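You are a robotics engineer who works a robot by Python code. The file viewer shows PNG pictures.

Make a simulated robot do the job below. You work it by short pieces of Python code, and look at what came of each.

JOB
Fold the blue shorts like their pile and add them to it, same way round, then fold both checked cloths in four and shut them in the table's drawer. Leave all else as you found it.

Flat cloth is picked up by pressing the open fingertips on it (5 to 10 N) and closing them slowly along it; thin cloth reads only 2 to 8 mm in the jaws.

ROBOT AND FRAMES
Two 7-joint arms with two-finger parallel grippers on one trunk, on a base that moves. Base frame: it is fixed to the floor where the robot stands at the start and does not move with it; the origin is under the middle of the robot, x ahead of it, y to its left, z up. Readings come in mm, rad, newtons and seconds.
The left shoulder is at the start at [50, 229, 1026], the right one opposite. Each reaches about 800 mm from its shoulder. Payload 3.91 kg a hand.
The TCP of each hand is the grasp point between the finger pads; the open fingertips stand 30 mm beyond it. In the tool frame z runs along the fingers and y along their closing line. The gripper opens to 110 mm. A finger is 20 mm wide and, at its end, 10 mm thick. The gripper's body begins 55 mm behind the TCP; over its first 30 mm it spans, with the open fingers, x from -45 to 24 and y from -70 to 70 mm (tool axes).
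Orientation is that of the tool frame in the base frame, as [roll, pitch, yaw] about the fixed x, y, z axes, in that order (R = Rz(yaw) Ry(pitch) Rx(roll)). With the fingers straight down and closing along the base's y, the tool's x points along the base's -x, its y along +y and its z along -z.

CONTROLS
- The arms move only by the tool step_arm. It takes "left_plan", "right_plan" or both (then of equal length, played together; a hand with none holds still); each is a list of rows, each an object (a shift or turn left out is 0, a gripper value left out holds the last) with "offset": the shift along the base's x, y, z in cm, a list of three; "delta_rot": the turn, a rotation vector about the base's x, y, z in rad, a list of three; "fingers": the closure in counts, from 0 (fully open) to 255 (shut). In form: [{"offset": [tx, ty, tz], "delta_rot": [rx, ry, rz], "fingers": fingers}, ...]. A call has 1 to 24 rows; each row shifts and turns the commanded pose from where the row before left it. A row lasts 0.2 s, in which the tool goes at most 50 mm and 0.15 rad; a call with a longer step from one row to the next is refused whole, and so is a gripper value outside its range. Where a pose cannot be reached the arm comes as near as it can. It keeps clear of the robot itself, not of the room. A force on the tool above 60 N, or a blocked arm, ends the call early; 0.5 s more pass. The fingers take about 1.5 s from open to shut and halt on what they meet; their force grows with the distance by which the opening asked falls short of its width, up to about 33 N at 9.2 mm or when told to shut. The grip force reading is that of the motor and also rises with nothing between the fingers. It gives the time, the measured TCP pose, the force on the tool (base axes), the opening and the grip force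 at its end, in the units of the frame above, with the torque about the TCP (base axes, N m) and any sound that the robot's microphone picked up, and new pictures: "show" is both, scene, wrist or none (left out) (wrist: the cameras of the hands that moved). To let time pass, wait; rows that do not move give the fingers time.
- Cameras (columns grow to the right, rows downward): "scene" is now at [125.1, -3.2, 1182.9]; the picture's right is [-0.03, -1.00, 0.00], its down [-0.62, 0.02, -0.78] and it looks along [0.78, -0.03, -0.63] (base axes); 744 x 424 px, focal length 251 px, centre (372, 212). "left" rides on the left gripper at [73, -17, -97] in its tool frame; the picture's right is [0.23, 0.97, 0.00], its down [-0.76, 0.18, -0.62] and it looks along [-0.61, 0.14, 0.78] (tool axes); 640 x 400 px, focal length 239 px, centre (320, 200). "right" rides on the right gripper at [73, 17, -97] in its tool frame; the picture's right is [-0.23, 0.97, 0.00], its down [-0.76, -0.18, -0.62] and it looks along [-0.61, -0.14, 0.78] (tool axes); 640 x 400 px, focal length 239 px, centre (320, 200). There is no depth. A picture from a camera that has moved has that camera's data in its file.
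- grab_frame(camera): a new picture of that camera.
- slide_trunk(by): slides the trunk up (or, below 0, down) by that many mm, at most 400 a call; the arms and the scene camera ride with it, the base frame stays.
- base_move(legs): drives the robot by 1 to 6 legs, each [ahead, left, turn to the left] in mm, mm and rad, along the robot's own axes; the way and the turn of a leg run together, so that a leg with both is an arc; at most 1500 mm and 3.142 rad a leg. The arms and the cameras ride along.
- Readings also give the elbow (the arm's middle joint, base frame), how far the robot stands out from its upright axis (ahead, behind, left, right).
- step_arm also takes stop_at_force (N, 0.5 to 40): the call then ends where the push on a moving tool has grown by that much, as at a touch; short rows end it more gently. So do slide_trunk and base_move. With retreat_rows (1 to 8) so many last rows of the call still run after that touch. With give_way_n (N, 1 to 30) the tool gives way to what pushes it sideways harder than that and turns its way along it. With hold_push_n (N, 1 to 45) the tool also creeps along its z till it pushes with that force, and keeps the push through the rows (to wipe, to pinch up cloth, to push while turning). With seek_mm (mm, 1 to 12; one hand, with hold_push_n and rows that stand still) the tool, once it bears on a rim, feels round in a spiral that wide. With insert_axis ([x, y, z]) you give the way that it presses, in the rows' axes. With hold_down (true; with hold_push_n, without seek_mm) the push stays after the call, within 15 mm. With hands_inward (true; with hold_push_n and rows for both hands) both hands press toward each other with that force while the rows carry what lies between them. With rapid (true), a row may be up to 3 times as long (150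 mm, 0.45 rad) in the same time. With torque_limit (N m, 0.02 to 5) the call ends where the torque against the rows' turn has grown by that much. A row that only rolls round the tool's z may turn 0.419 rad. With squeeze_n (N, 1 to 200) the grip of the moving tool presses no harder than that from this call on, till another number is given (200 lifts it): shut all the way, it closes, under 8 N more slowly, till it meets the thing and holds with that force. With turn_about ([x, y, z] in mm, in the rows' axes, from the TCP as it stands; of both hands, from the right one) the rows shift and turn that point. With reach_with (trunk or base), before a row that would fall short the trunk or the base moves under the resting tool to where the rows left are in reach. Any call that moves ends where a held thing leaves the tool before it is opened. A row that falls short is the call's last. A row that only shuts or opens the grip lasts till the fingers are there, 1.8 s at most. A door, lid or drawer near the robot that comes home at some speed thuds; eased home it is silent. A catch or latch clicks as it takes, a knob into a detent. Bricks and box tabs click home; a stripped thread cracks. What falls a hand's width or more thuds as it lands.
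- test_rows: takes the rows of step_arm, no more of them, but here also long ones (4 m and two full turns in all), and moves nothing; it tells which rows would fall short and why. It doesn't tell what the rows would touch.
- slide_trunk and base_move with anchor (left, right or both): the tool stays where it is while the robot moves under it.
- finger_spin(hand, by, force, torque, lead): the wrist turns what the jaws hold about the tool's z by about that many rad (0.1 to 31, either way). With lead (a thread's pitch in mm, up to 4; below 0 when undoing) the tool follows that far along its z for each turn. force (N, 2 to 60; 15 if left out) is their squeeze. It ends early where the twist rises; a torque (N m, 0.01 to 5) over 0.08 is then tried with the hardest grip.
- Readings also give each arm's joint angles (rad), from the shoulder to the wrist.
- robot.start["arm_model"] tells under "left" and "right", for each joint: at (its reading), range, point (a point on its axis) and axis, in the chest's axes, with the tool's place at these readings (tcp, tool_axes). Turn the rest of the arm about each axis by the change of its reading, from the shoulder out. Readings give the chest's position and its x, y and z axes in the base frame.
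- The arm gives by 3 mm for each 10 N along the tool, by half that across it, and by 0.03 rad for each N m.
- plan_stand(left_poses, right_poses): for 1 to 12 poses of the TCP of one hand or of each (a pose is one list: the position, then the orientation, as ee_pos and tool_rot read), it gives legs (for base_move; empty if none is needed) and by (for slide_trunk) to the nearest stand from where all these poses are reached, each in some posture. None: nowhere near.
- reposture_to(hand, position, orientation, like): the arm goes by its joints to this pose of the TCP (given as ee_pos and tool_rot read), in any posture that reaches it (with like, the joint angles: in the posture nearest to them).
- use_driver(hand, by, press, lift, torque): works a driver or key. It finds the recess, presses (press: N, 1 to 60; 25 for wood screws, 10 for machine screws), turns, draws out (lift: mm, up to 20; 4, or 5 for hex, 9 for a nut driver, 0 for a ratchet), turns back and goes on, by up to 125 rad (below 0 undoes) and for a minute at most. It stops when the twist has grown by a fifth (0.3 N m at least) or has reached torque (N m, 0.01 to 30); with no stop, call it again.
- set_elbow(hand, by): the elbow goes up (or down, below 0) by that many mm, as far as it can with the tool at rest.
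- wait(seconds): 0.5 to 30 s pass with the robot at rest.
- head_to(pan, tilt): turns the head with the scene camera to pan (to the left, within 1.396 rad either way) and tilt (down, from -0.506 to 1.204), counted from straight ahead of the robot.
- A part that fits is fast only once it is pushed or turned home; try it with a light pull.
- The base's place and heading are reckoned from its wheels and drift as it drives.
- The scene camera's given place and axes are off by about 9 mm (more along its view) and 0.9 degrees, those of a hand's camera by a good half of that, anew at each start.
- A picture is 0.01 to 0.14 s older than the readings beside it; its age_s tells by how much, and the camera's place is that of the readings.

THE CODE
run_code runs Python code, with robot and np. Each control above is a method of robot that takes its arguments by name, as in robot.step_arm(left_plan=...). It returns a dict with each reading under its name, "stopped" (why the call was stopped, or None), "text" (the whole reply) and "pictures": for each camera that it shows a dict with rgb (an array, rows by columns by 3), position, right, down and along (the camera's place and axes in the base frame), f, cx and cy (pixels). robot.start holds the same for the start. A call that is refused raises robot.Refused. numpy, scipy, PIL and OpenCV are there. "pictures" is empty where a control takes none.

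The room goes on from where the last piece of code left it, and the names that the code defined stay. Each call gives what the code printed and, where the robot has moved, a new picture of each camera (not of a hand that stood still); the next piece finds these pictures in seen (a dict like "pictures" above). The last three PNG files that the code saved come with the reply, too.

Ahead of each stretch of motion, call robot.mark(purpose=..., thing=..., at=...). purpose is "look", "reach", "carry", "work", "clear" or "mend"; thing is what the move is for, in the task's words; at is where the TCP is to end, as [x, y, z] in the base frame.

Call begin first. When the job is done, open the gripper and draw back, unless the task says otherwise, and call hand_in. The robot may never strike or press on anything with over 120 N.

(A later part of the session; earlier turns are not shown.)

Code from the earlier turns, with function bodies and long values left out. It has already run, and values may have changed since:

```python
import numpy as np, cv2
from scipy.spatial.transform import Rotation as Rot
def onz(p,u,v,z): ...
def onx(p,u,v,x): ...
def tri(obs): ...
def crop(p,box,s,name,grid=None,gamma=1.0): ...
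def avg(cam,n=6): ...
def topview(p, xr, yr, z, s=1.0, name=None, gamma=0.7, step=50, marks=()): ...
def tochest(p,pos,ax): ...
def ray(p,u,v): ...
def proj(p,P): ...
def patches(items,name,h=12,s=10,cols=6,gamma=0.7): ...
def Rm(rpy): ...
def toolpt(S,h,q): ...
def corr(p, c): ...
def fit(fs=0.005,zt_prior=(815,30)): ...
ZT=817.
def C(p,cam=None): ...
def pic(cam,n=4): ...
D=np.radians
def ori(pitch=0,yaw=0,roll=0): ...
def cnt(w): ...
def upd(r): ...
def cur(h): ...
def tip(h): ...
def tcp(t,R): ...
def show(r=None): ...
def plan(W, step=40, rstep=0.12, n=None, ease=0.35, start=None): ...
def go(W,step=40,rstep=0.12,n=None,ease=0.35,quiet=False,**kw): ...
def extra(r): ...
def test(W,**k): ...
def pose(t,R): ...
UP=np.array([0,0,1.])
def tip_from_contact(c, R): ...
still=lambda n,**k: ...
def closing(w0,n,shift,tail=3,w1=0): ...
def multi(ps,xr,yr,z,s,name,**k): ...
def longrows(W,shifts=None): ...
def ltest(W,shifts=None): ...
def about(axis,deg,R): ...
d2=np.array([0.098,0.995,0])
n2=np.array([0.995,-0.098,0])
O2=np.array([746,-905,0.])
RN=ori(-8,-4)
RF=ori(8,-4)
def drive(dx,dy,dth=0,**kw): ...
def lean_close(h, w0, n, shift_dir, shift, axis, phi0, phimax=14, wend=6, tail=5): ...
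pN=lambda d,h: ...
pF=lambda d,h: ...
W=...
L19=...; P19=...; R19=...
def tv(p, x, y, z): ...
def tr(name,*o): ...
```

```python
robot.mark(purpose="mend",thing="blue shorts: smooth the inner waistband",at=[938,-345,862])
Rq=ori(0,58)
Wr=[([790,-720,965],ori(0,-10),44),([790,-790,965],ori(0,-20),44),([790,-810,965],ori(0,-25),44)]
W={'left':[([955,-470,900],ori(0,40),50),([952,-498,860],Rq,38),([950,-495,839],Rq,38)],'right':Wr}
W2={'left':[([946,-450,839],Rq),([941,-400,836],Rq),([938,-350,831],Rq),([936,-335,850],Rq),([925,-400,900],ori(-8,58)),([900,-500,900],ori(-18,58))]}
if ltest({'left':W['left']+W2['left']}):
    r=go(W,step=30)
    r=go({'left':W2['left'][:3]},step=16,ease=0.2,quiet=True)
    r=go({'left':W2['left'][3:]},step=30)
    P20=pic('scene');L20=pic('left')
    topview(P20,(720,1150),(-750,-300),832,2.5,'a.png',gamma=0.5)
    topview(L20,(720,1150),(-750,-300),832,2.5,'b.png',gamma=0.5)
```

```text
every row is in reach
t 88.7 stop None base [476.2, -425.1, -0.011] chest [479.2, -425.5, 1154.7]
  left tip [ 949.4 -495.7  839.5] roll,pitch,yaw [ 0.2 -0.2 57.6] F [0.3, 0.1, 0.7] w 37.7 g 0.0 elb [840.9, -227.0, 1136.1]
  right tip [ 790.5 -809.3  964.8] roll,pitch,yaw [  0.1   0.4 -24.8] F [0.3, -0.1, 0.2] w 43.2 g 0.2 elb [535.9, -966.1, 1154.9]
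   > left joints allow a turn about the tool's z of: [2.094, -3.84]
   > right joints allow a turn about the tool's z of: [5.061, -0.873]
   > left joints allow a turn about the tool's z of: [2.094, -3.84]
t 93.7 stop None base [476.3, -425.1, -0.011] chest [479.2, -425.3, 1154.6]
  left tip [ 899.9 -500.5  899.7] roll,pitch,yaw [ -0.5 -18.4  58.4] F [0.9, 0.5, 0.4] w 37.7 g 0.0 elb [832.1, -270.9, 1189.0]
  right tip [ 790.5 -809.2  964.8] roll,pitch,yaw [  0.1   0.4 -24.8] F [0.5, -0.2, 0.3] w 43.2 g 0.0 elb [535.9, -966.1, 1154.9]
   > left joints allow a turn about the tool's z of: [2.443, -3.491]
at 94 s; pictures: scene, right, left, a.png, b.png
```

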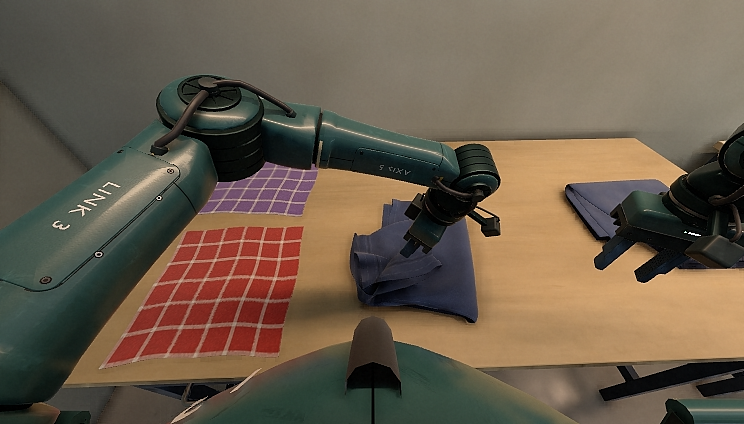

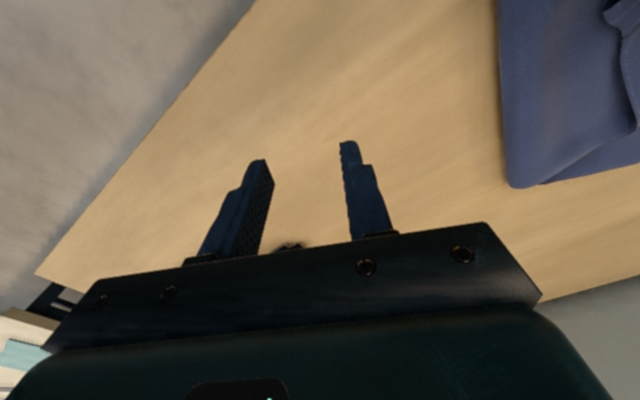

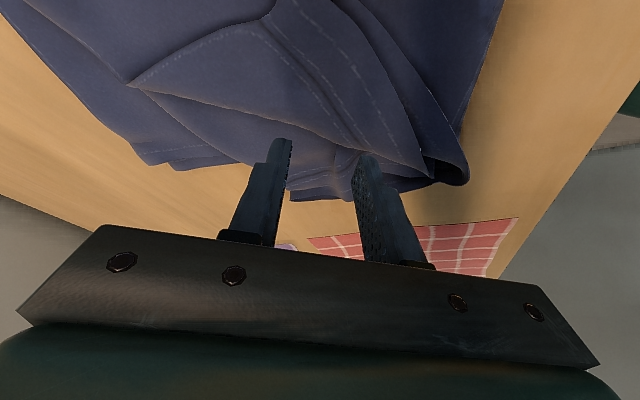

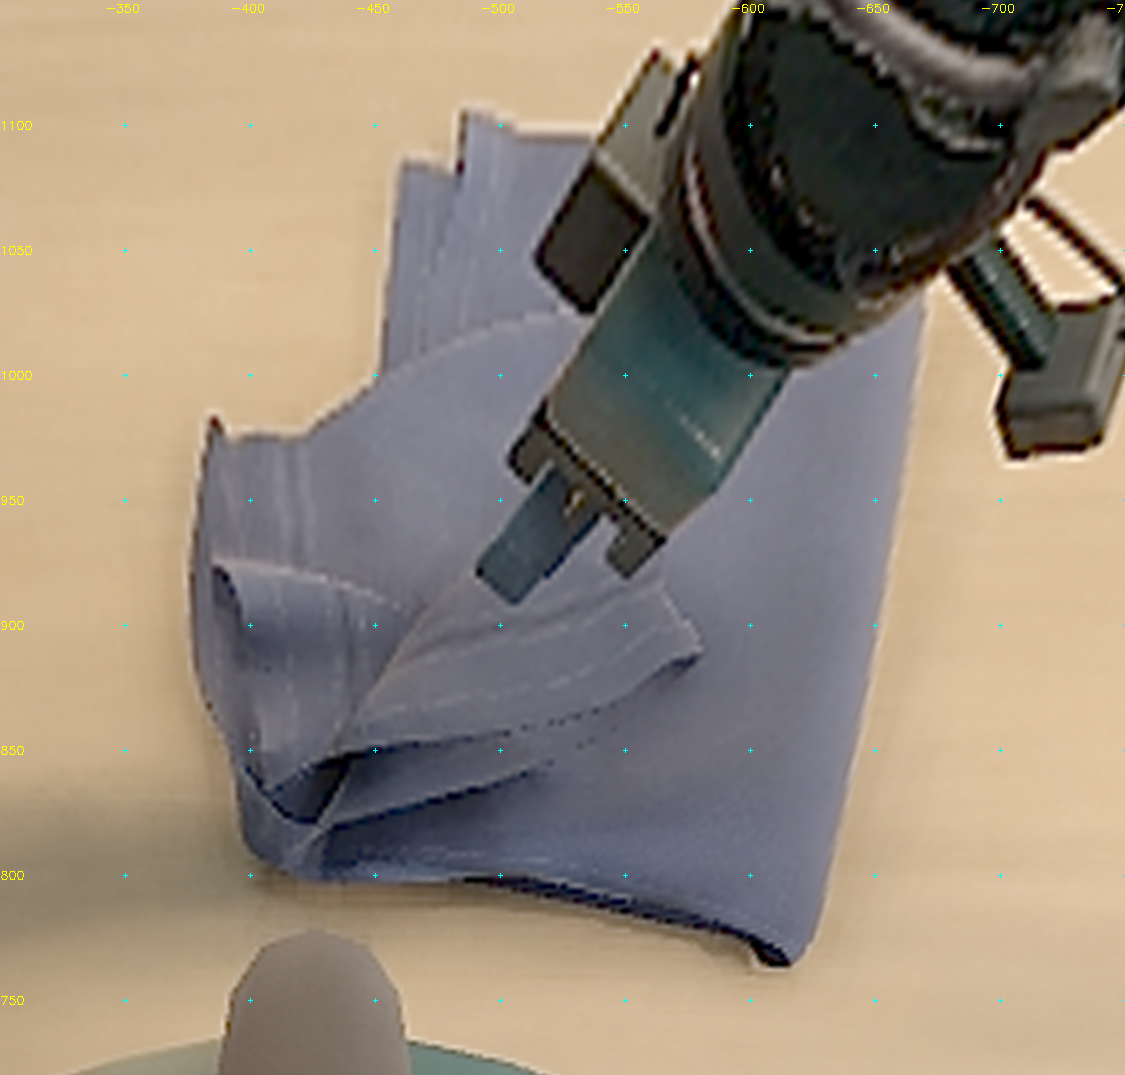

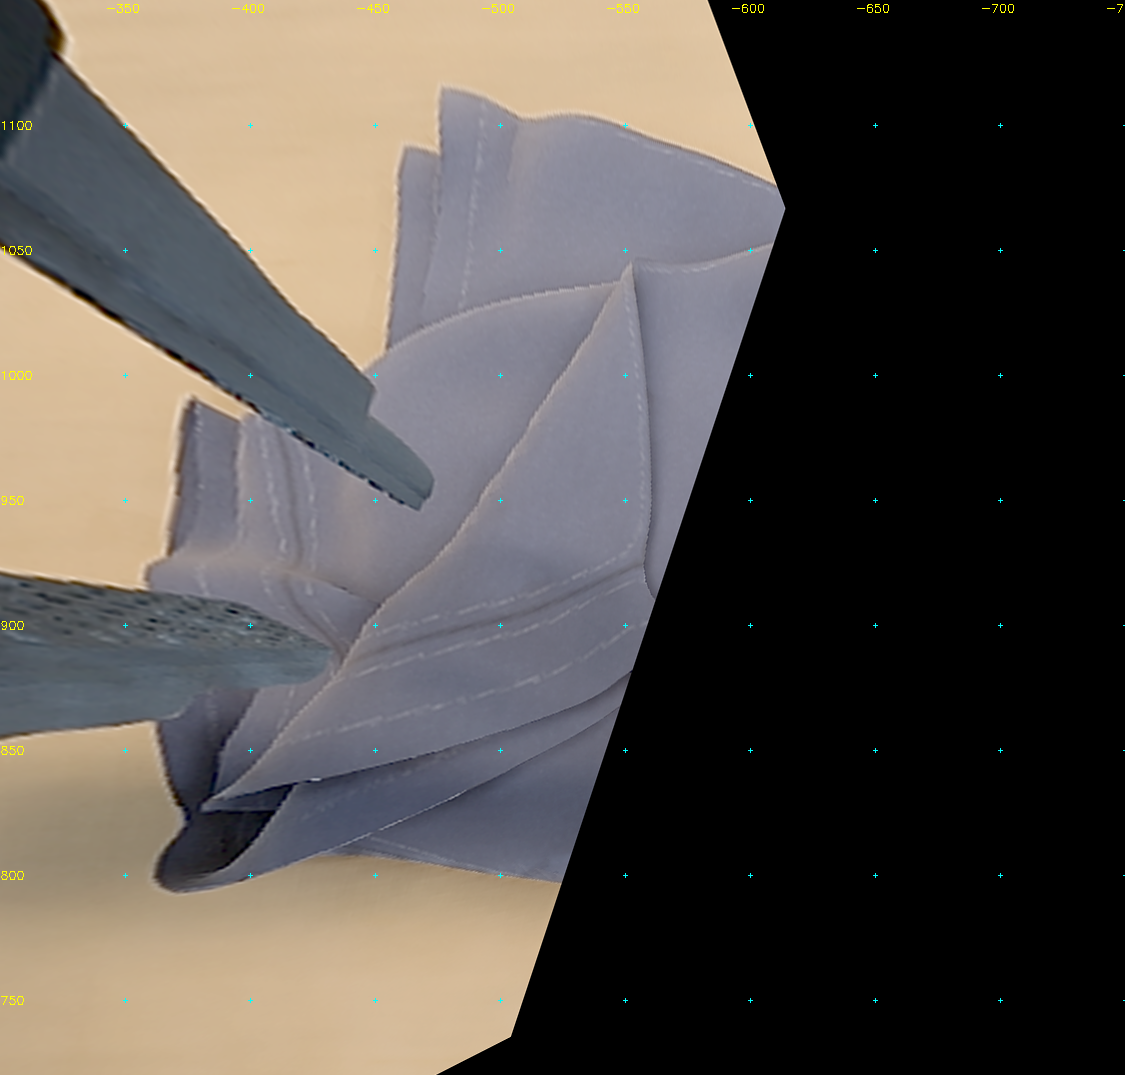

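```python
robot.mark(purpose="mend",thing="blue shorts: lay the slipped waist corner over",at=[960,-414,870])
Rp=ori(-20,58); f=np.array([0.53,0.85,0])
g=tip_from_contact([897,-549,835],Rp)
r=go({'left':[(g+[0,6,35],Rp,38),(g+UP*8,Rp,38)]},step=20,quiet=True)
r=upd(robot.step_arm(left_plan=still(6),hold_push_n=7,insert_axis=[0,0,-1])); show()
r=upd(robot.step_arm(left_plan=closing(38,9,[0,0,0],5),hold_push_n=7,insert_axis=[0,0,-1])); show()
L21=pic('left');crop(L21,(200,40,460,240),4,'a.png',None,0.5)
```

```text
> left joints allow a turn about the tool's z of: [2.269, -3.665]
t 96.6 stop None base [476.2, -425.1, -0.011] chest [478.9, -425.4, 1154.6]
  left tip [ 902.4 -540.8  836.3] roll,pitch,yaw [  0.1 -20.1  58. ] F [-0.1, 0.3, 4.1] w 37.7 g 0.2 elb [814.9, -325.9, 1143.0]
  right tip [ 790.3 -809.4  964.7] roll,pitch,yaw [  0.1   0.4 -24.8] F [0.4, 0.0, 0.5] w 43.2 g 0.1 elb [535.9, -966.1, 1154.9]
t 102.0 stop None base [476.2, -425.1, -0.011] chest [478.9, -425.4, 1154.6]
  left tip [ 902.9 -541.3  835.1] roll,pitch,yaw [ -0.  -20.1  58. ] F [1.0, -0.3, 7.0] w 3.9 g 32.8 elb [814.0, -325.9, 1142.8]
  right tip [ 789.6 -809.4  965.2] roll,pitch,yaw [  0.1   0.4 -24.8] F [0.4, 0.2, 0.5] w 43.2 g 0.1 elb [535.9, -966.1, 1154.9]
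at 102 s; pictures: scene, left, a.png
```

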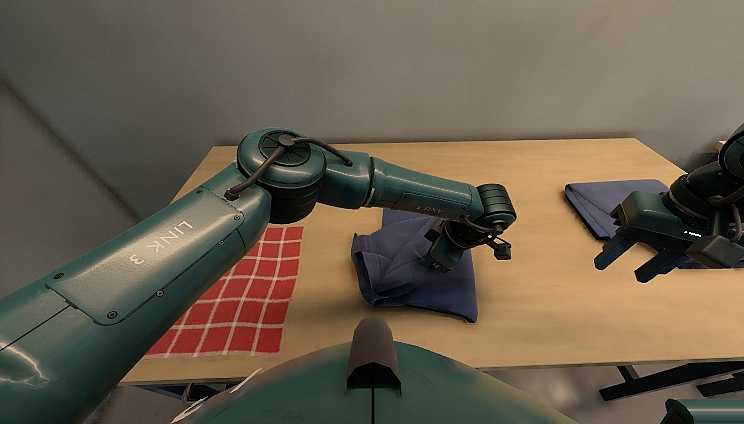

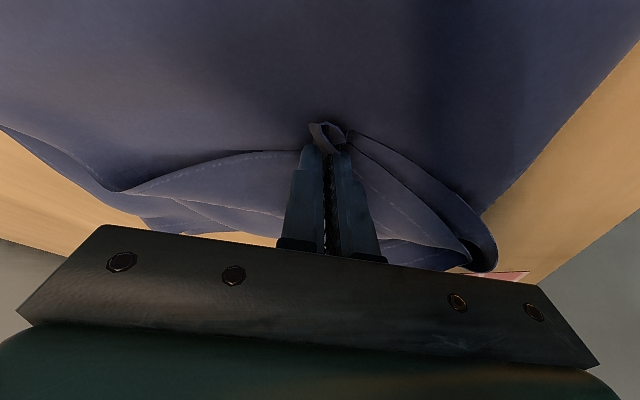

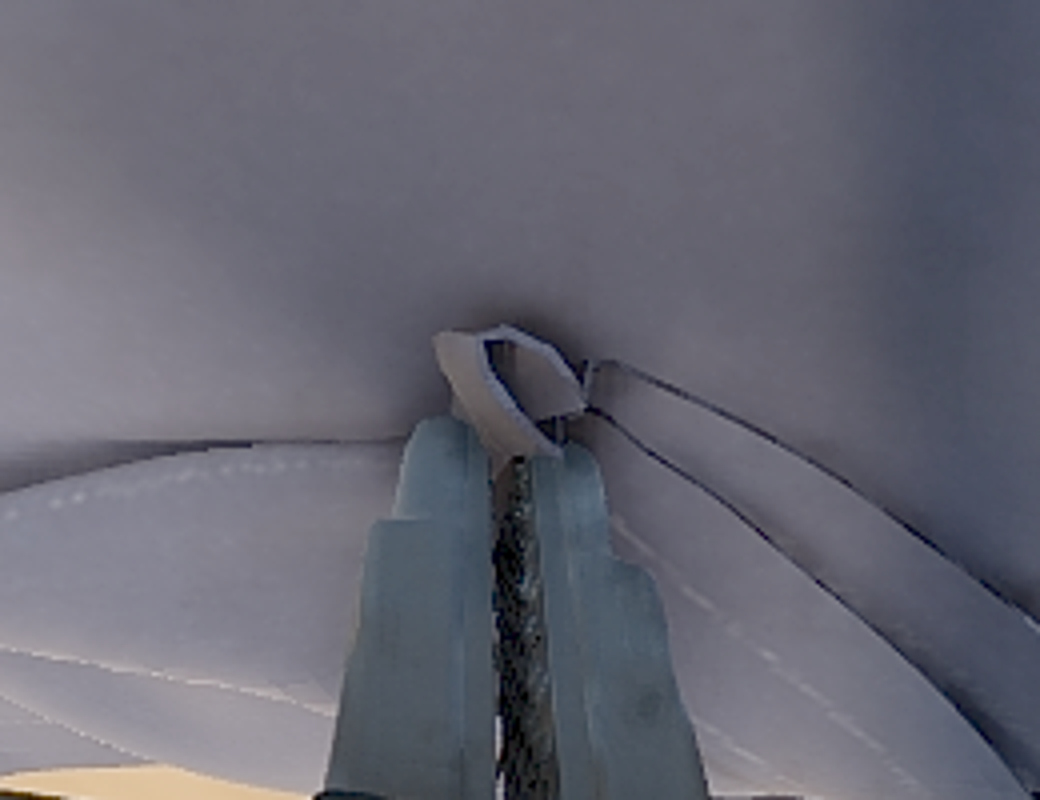

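```python
W={'left':[([908,-530,875],ori(-5,58)),([935,-482,903],ori(20,58)),([956,-435,880],ori(42,58)),([962,-417,848],ori(54,58))]}
if ltest(W):
    r=go(W,step=20,rstep=0.1)
    P22=pic('scene');L22=pic('left')
    topview(P22,(720,1150),(-750,-300),832,2.5,'a.png',gamma=0.5)
```

```text
every row is in reach
t 105.6 stop None base [476.2, -425.1, -0.011] chest [479.4, -425.4, 1154.6]
  left tip [ 961.  -416.7  845.1] roll,pitch,yaw [-0.1 54.3 57.9] F [0.5, -1.2, 1.3] w 3.5 g 33.2 elb [805.9, -109.8, 1036.0]
  right tip [ 790.  -809.4  965. ] roll,pitch,yaw [  0.1   0.4 -24.8] F [0.5, 0.3, 0.6] w 43.2 g 0.1 elb [535.9, -966.1, 1154.9]
   > left joints allow a turn about the tool's z of: [1.396, -5.061]
at 106 s; pictures: scene, left, a.png
```

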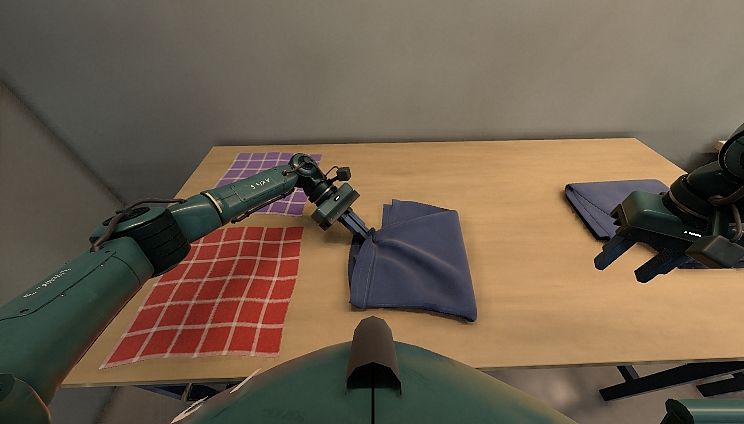

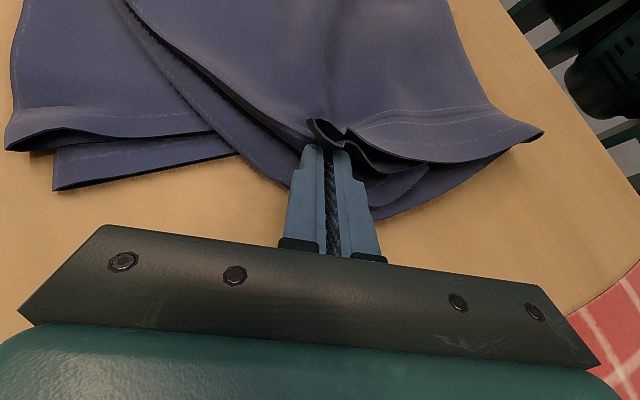

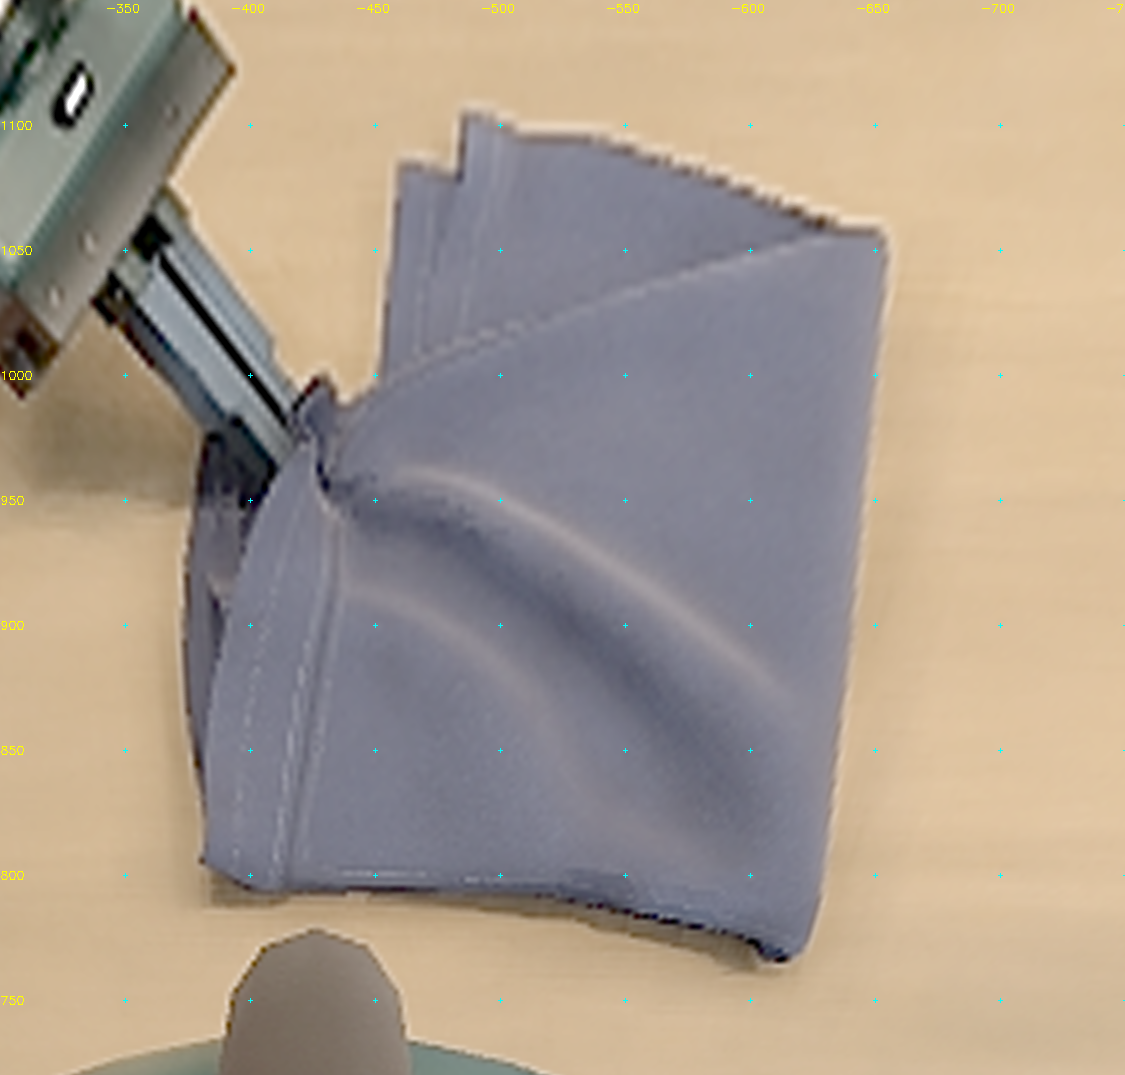

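```python
robot.mark(purpose="clear",thing="blue shorts",at=[985,-400,950])
r=upd(robot.step_arm(left_plan=[dict(offset=[0.05,.1,.1],fingers=cnt(w)) for w in(14,26,38)]))
W={'left':[([978,-392,862],ori(48,58),44),([990,-385,915],ori(20,68),50),([985,-430,945],ori(0,80),50)]}
if ltest(W):
    r=go(W,step=25,rstep=0.12)
    P23=pic('scene');L23=pic('left')
    topview(P23,(720,1150),(-750,-300),832,2.5,'a.png',gamma=0.5)
    topview(L23,(720,1150),(-750,-300),832,2.5,'b.png',gamma=0.5)
```

```text
every row is in reach
t 109.4 stop None base [476.2, -425.1, -0.011] chest [479.4, -425.9, 1152.1]
  left tip [ 984.7 -430.9  945.5] roll,pitch,yaw [ 0.  -0.2 80.1] F [0.3, -0.1, 0.2] w 51.1 g 0.0 elb [840.0, -168.9, 1187.0]
  right tip [ 789.9 -809.6  964.9] roll,pitch,yaw [  0.1   0.4 -24.8] F [0.6, 0.0, 0.1] w 43.2 g 0.0 elb [536.0, -965.8, 1153.1]
   > left joints allow a turn about the tool's z of: [2.269, -3.665]
at 109 s; pictures: scene, left, a.png, b.png
```

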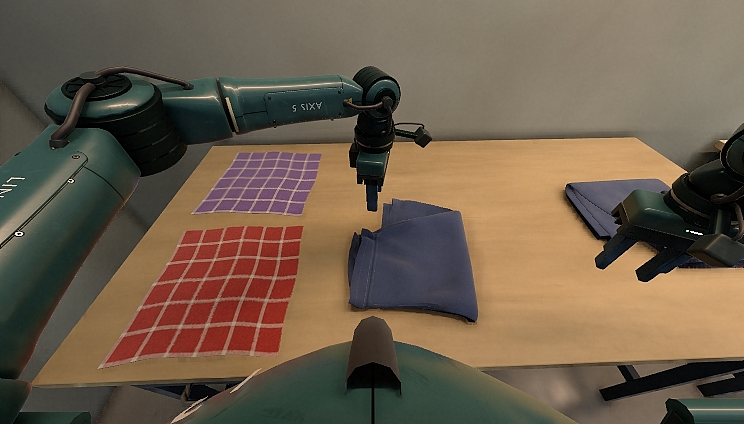

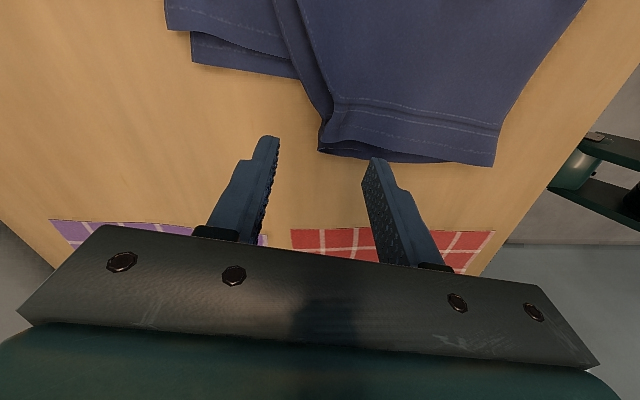

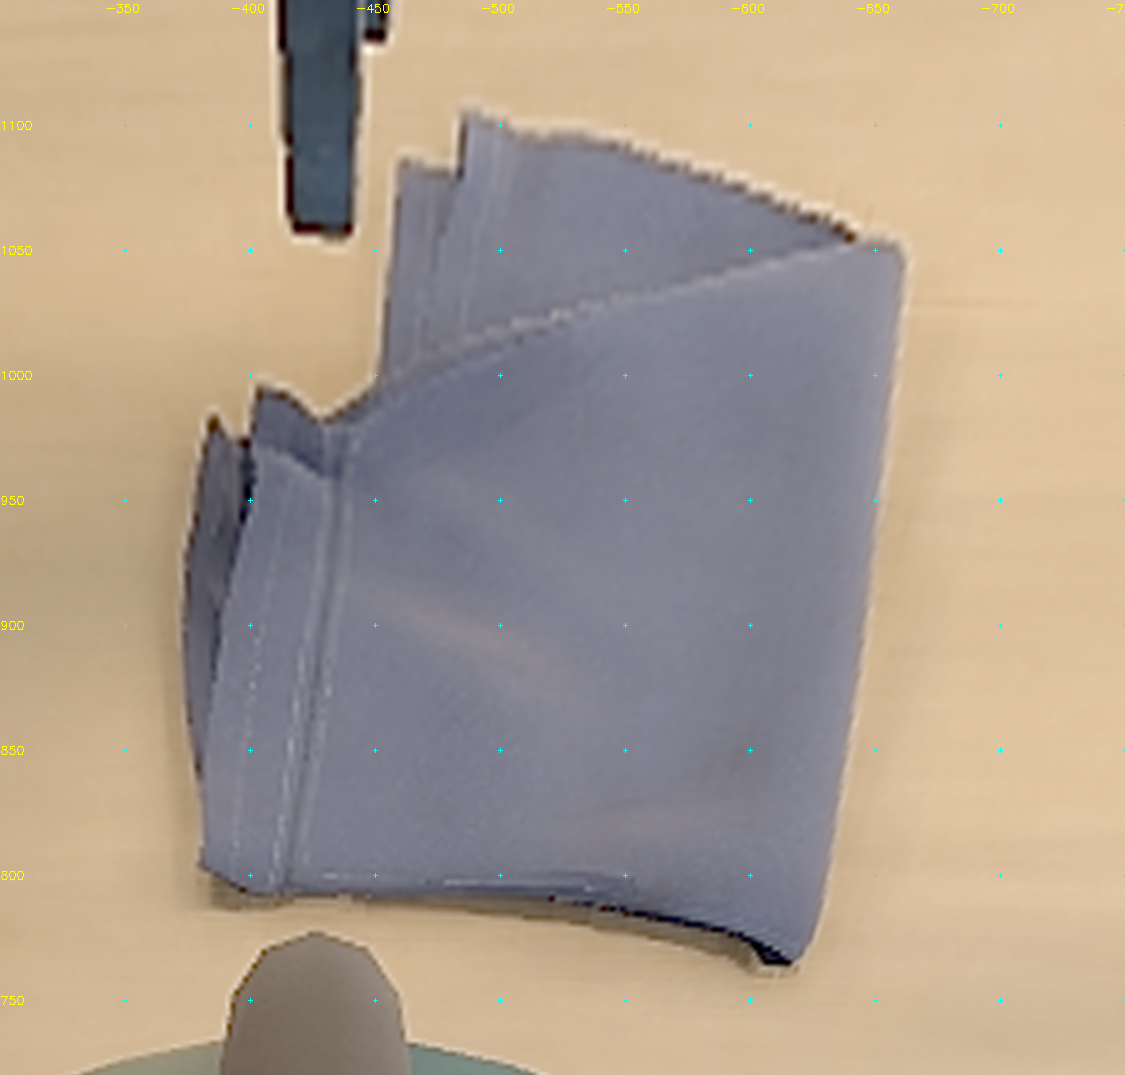

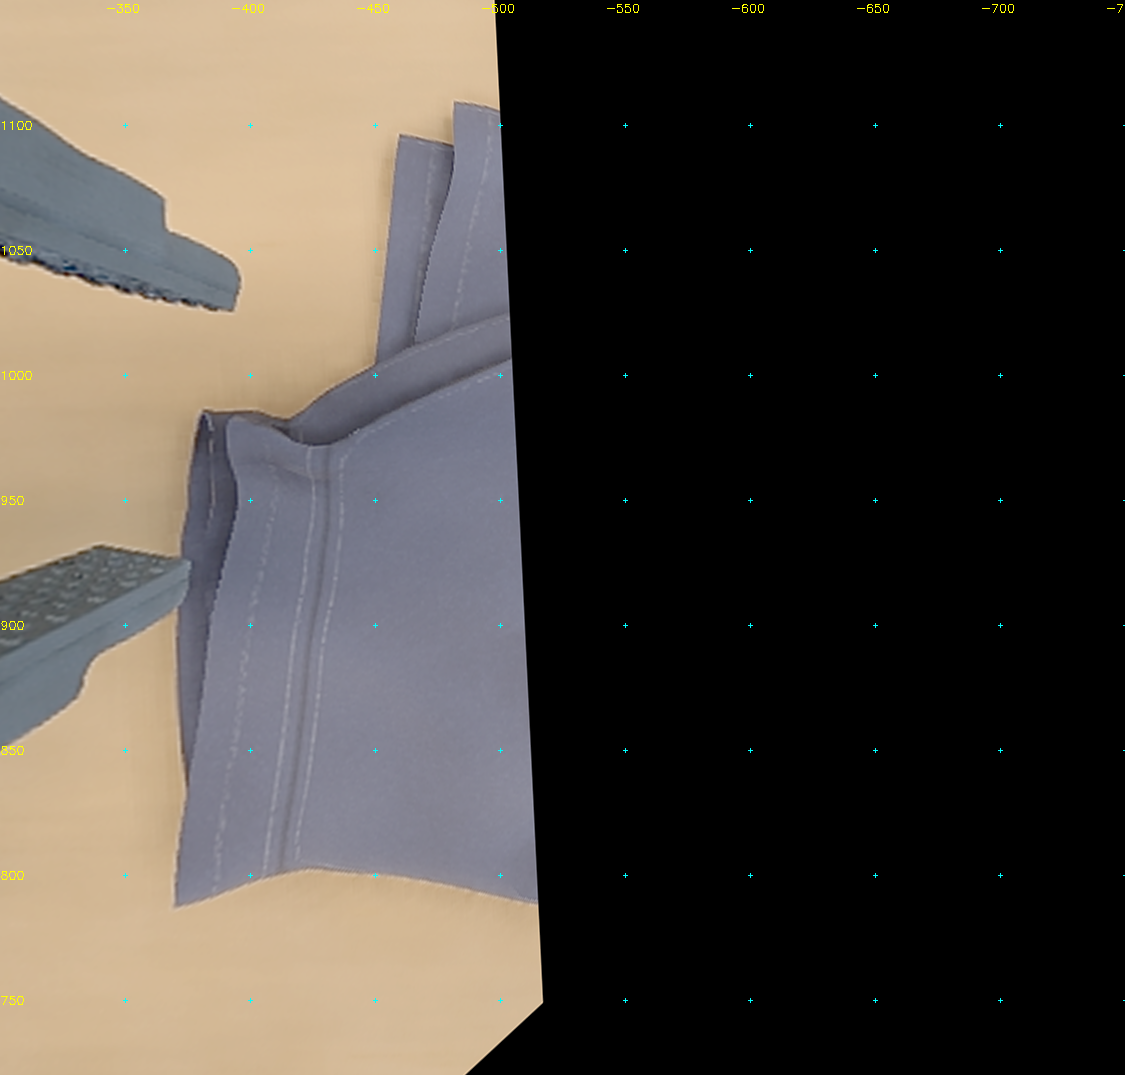

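```python
n3=np.array([0.989,-0.146,0]); d3=np.array([0.146,0.989,0]); N3=np.array([766,-621,0.])
qN=lambda d,h,n=42:N3+n3*n+d3*d+UP*(ZT+h); qF=lambda d,h,n=264:N3+n3*n+d3*d+UP*(ZT+h)
RLn=ori(0,171.6); RRn=ori(0,-188.4)
b0=(14,-295); b1=(44,-705)
def rot_about(c,deg,p): return np.array(c)+Rot.from_euler('z',D(deg)).apply(np.array(p,float)-c)
Wl=[(qF(26,110),ori(0,125)),(qF(26,60),about(n3,8,RLn)),(qF(48,10),about(n3,22,RLn)),(qF(110,200),about(n3,5,RLn))]
Wr=[(qN(-60,130),ori(0,-105)),(qN(26,60),about(n3,8,RRn)),(qN(48,10),about(n3,22,RRn)),(qN(110,200),about(n3,5,RRn))]
cen=np.array([850,-690,1110.])
for a in (40,101):
    e=Rot.from_euler('z',D(a)).apply(n3)
    Wl.append((cen+e*111,ori(0,171.6+a))); Wr.append((cen-e*111,ori(0,-188.4+a)))
sh=[b0]*6
Wl+=[([850,-1020,1075],ori(0,272.6)),([1105,-1020,865],ori(0,272.6)),([1160,-1020,875],about([0,1,0],-10,ori(0,272.6)))]
Wr+=[([861,-1242,1075],ori(0,-87.4)),([1116,-1242,865],ori(0,-87.4)),([1170,-1242,875],about([0,1,0],-10,ori(0,-87.4)))]
ltest({'left':Wl,'right':Wr},sh+[b1]*3)
```

```text
every row is in reach
at 109 s; pictures: scene
```

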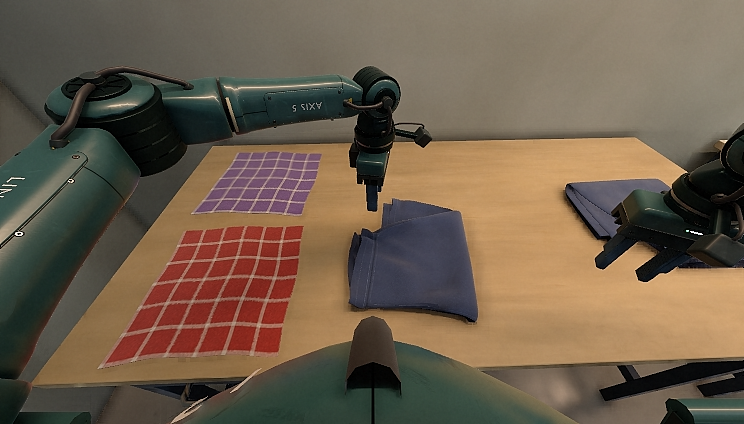

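```python
robot.mark(purpose="reach",thing="folded blue shorts, folded edge",at=[float(x) for x in tcp(qF(26,10),RLn)])
drive(14,-295)
W={'left':[(qF(0,110),ori(0,125),60),(qF(26,55),about(n3,8,RLn),60)],'right':[([808,-860,950],ori(0,-105),60),(qN(26,55),about(n3,8,RRn),60)]}
if ltest(W):
    r=go(W,step=40,rstep=0.14,ease=0.1)
    P24=pic('scene');L24=pic('left');R24=pic('right')
    multi([L24,R24],(730,1100),(-750,-450),830,2,'a.png',gamma=0.5,step=20,marks=[qF(-4,0),qF(56,0),qN(-4,0),qN(56,0)])
```

```text
t 112.7 stop None base [497.0, -719.1, -0.012] chest [492.7, -719.4, 1152.1]
  left tip [ 997.9 -725.7  945.4] roll,pitch,yaw [-0.  -0.1 79.8] F [0.0, 0.1, 0.4] w 51.1 g 0.1 elb [853.0, -464.1, 1187.0]
  right tip [  802.1 -1104.1   965. ] roll,pitch,yaw [  0.1   0.4 -25. ] F [0.1, 0.0, 0.2] w 43.2 g 0.1 elb [548.1, -1260.0, 1152.9]
every row is in reach
t 118.0 stop None base [497.0, -719.4, -0.012] chest [492.3, -719.9, 1152.5]
  left tip [1030.9 -634.4  872.6] roll,pitch,yaw [ -7.9  -0.1 171.6] F [0.5, 0.1, 0.4] w 60.0 g 0.1 elb [850.1, -432.0, 1162.0]
  right tip [ 811.4 -602.   872.2] roll,pitch,yaw [ -7.9   0.2 171.8] F [0.5, 0.2, 0.3] w 58.2 g 0.1 elb [848.0, -922.1, 1155.1]
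   > left joints allow a turn about the tool's z of: [3.84, -2.094]
   > right joints allow a turn about the tool's z of: [1.047, -4.887]
at 118 s; pictures: scene, right, left, a.png
```

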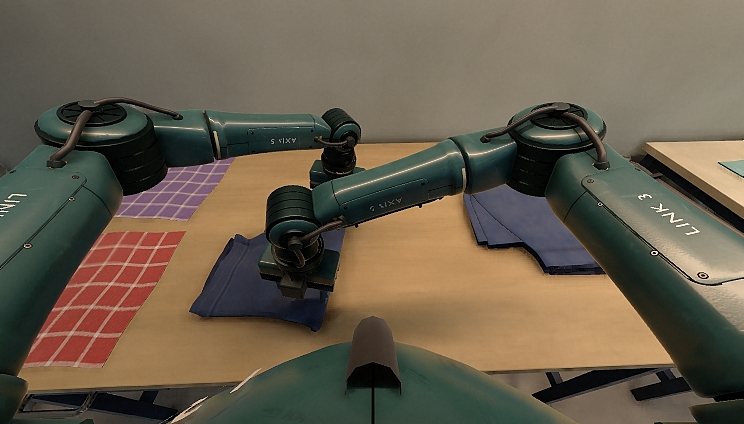

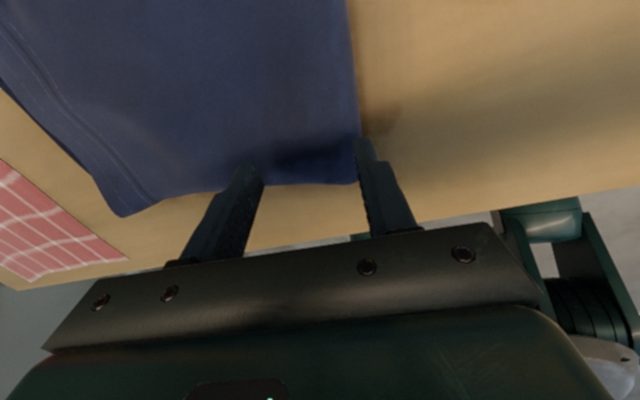

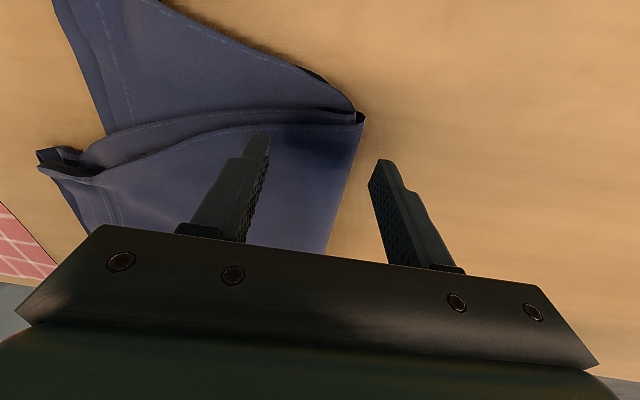

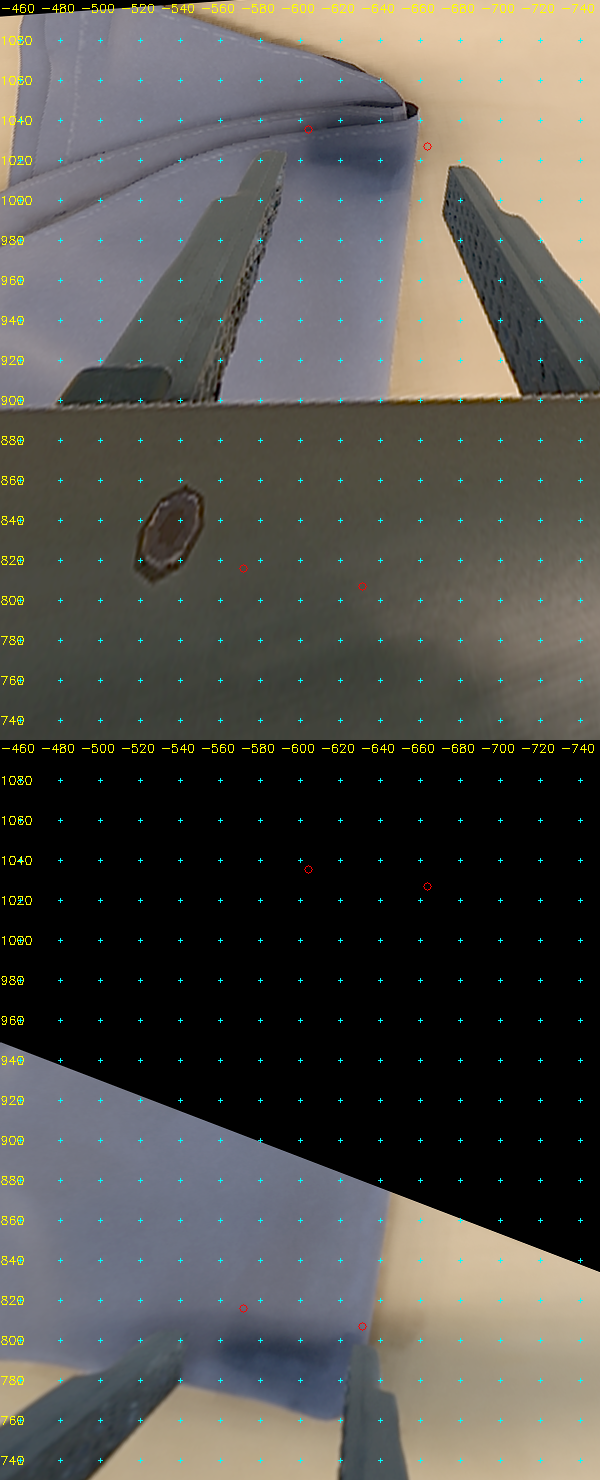

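```python
r=go({'left':[([1014.4,-632.5,850],about(n3,8,RLn),60),([1014.4,-632.5,832],about(n3,8,RLn),60)],'right':[([811,-612,848],about(n3,8,RRn),60),([811,-612,829],about(n3,8,RRn),60)]},step=14,quiet=True)
r=upd(robot.step_arm(left_plan=still(7),right_plan=still(7),hold_push_n=8,insert_axis=[0,0,-1])); show()
print(r['left_ft_torque'],r['right_ft_torque'])
```

```text
> left joints allow a turn about the tool's z of: [3.84, -2.094]
   > right joints allow a turn about the tool's z of: [1.047, -4.887]
t 121.0 stop None base [497.0, -719.4, -0.012] chest [491.5, -720.2, 1152.2]
  left tip [1014.5 -633.1  826.8] roll,pitch,yaw [ -7.9   0.  171.6] F [-0.2, 1.7, 8.1] w 59.8 g 0.0 elb [850.2, -428.8, 1143.0]
  right tip [ 811.5 -612.8  824.2] roll,pitch,yaw [ -7.8  -0.2 171.3] F [1.0, -0.9, 7.8] w 58.0 g 0.1 elb [848.2, -927.9, 1127.9]
[-0.05, 0.11, -0.01] [-0.1, 0.13, 0.04]
at 121 s; pictures: scene, right, left
```

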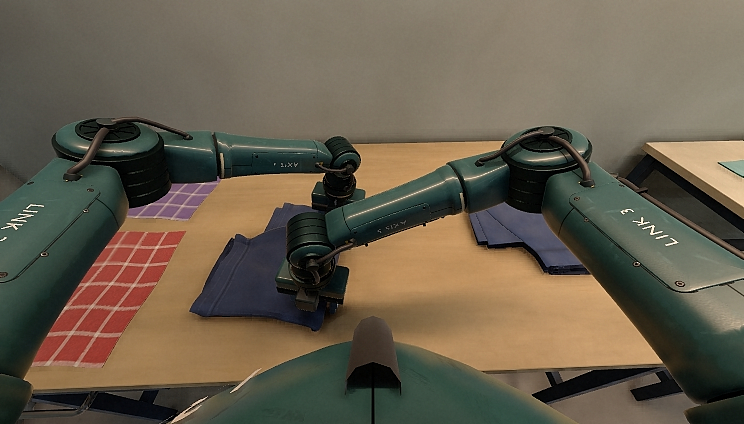

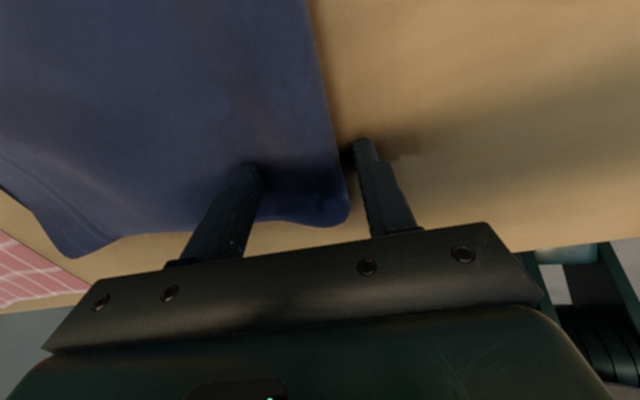

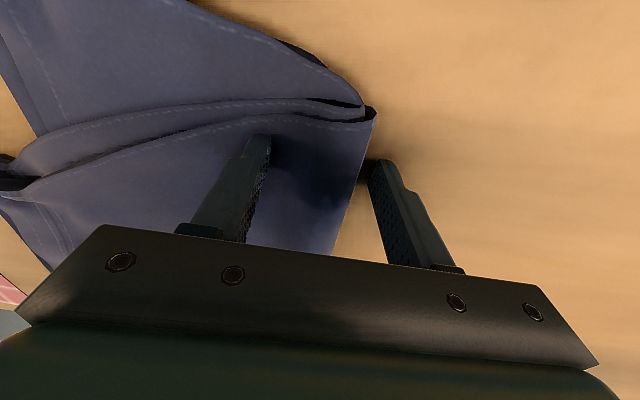

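```python
def edge_close(h,w0,n,din,axis,phi0,dz,phimax=22,wend=14,tail=6):
    # inner pad edge stays put; the outer finger sweeps in, kept dz lower by leaning
    p,R=cur(h); t0=p+30*R[:,2]; din=np.array(din,float)
    yh=lambda phi:Rot.from_rotvec(np.array(axis)*D(phi)).apply(din)
    inner=t0+yh(phi0)*w0/2; rows=[]; pp,Rp=p,R
    for i in range(1,n+1):
        w=w0*(1-i/n); wl=max(wend,w0*(1-(i-0.7)/n))
        phi=max(phi0,min(phimax,np.degrees(np.arcsin(dz/(wl+10)))))
        Rn=about(axis,phi-phi0,R); pn=tcp(inner-yh(phi)*wl/2,Rn)
        rows.append(dict(offset=[float(x) for x in (pn-pp)/10],delta_rot=[float(x) for x in Rot.from_matrix(Rn@Rp.T).as_rotvec()],fingers=cnt(w))); pp,Rp=pn,Rn
    return rows+still(tail,fingers=255)
r=upd(robot.step_arm(left_plan=edge_close('left',60,15,d3,n3,8,9),right_plan=edge_close('right',58,15,d3,n3,8,9),hold_push_n=8,insert_axis=[0,0,-1])); show(); extra(r)
L25=pic('left');R25=pic('right')
crop(L25,(220,70,420,230),5,'a.png',None,0.5);crop(R25,(200,70,400,250),5,'b.png',None,0.5)
```

```text
t 125.8 stop None base [497.0, -719.4, -0.012] chest [491.2, -720.6, 1152.2]
  left tip [1016.8 -611.6  830.9] roll,pitch,yaw [-22.3   0.1 171.7] F [-2.4, -1.4, 8.3] w 10.3 g 28.4 elb [855.1, -461.0, 1151.0]
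  right tip [ 814.9 -591.3  826.2] roll,pitch,yaw [-22.4  -0.1 171.5] F [0.3, -2.3, 7.9] w 10.3 g 32.7 elb [846.0, -961.0, 1107.8]
   > left joints allow a turn about the tool's z of: [3.84, -1.92]
   > right joints allow a turn about the tool's z of: [1.571, -5.236]
at 126 s; pictures: scene, right, left, a.png, b.png
```

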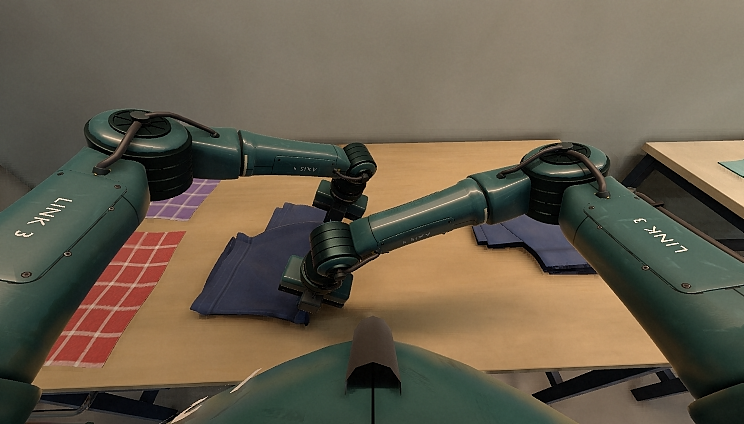

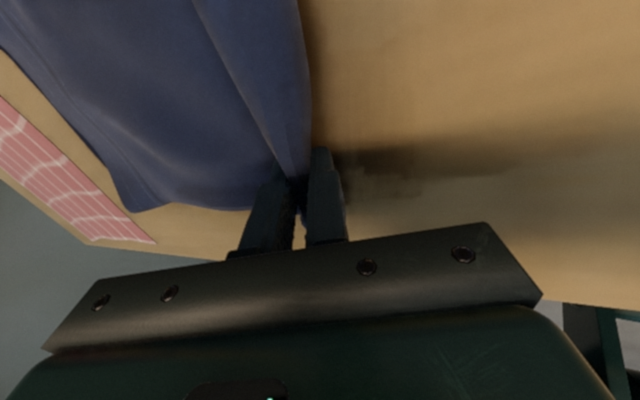

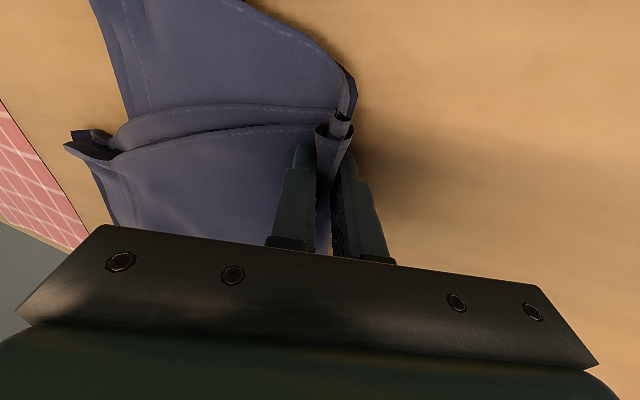

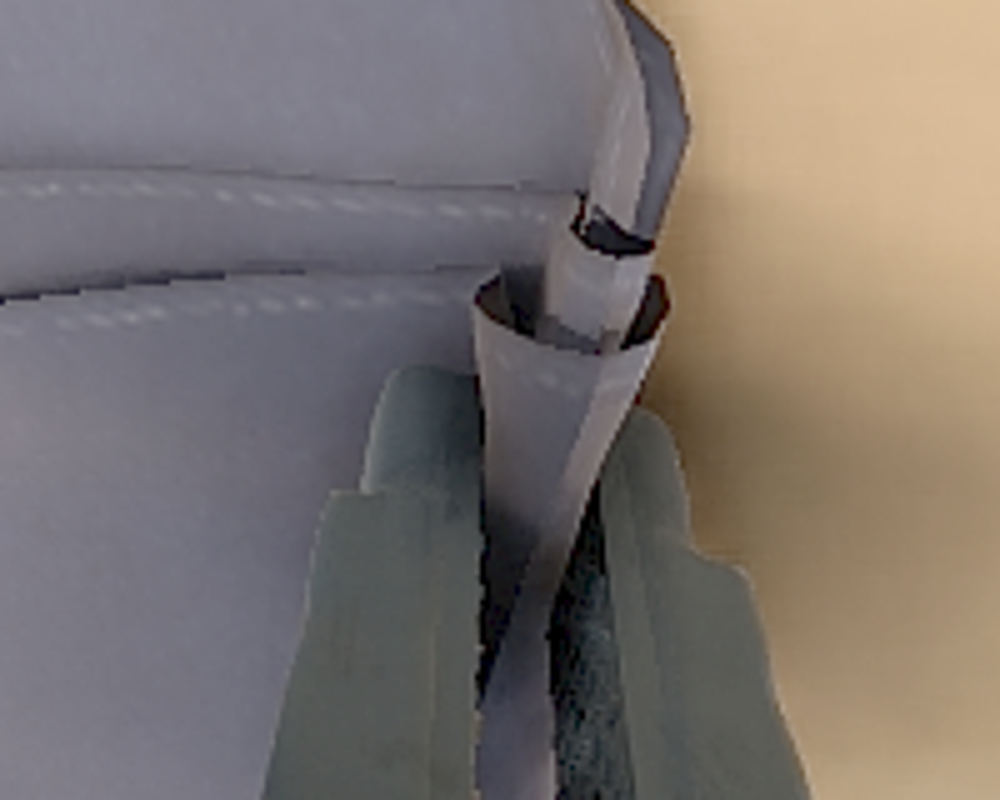

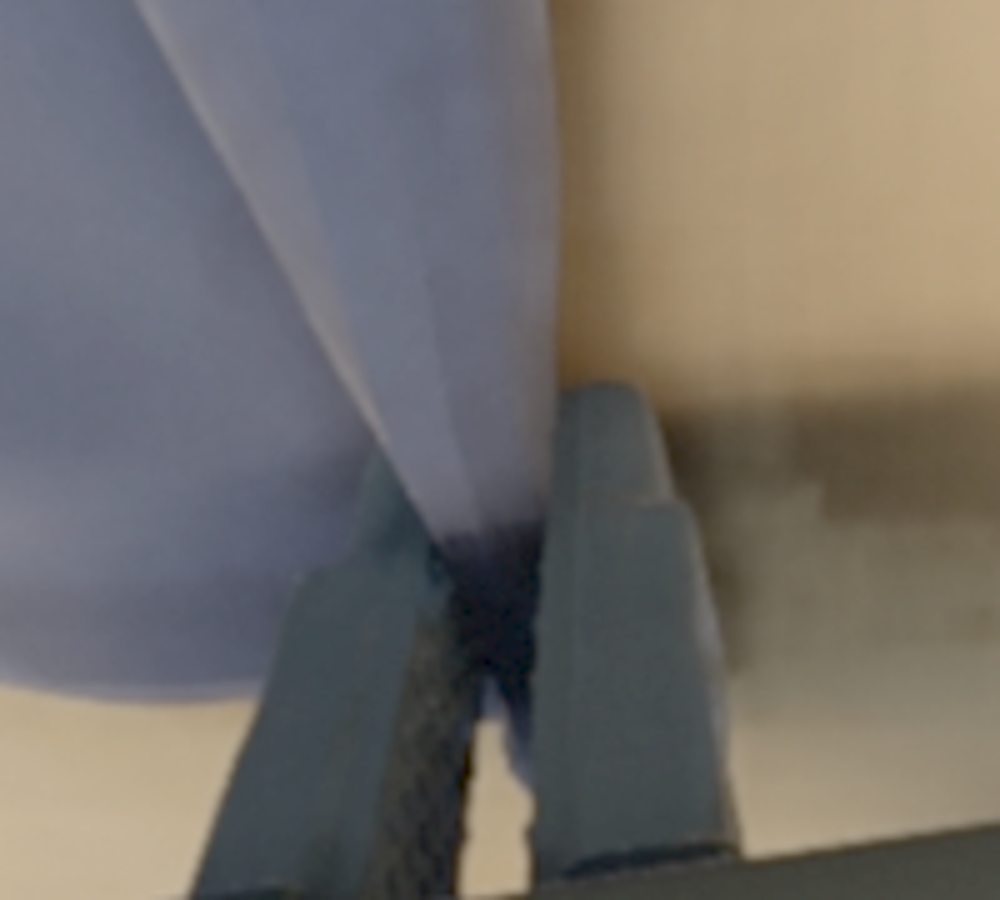

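```python
robot.mark(purpose="carry",thing="folded blue shorts onto the pile",at=[1110,-1130,890])
tl,tr_=tip('left'),tip('right'); mid=(tl+tr_)/2; half=np.linalg.norm((tl-tr_)[:2])/2; hd=np.degrees(np.arctan2(*(tl-tr_)[1::-1])); print(half,hd)
def pair(c,a,lean=0,hf=None):
    hf=hf or half
    e=np.array([np.cos(D(hd+a)),np.sin(D(hd+a)),0]); ax=Rot.from_euler('z',D(a)).apply(n3)
    return (np.array(c)+e*hf,about(ax,lean,ori(0,171.6+a))),(np.array(c)-e*hf,about(ax,lean,ori(0,-188.4+a)))
def pairs(L):
    o=[pair(*x) for x in L]; return {'left':[a for a,b in o],'right':[b for a,b in o]}
W=pairs([(mid+d3*10+UP*50,0,16),(mid+d3*35+UP*150,0,6),(mid+d3*35+UP*270,0,0)])
if ltest(W):
    r=go(W,step=26)
    P26=pic('scene')
```

```text
101.4413186328066 -5.732886480219196
every row is in reach
t 128.8 stop None base [497.0, -719.4, -0.012] chest [492.3, -719.9, 1151.9]
  left tip [1021.  -573.8 1095.2] roll,pitch,yaw [  0.2  -0.2 171.2] F [-3.4, 0.2, -0.8] w 9.2 g 25.0 elb [809.1, -368.0, 1260.1]
  right tip [ 819.8 -556.9 1095. ] roll,pitch,yaw [  0.3  -0.2 171.7] F [4.2, -0.2, -1.6] w 9.2 g 29.7 elb [812.1, -851.9, 1262.9]
   > left joints allow a turn about the tool's z of: [3.665, -2.618]
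   > right joints allow a turn about the tool's z of: [1.571, -4.712]
at 131 s; pictures: scene, right, left
```

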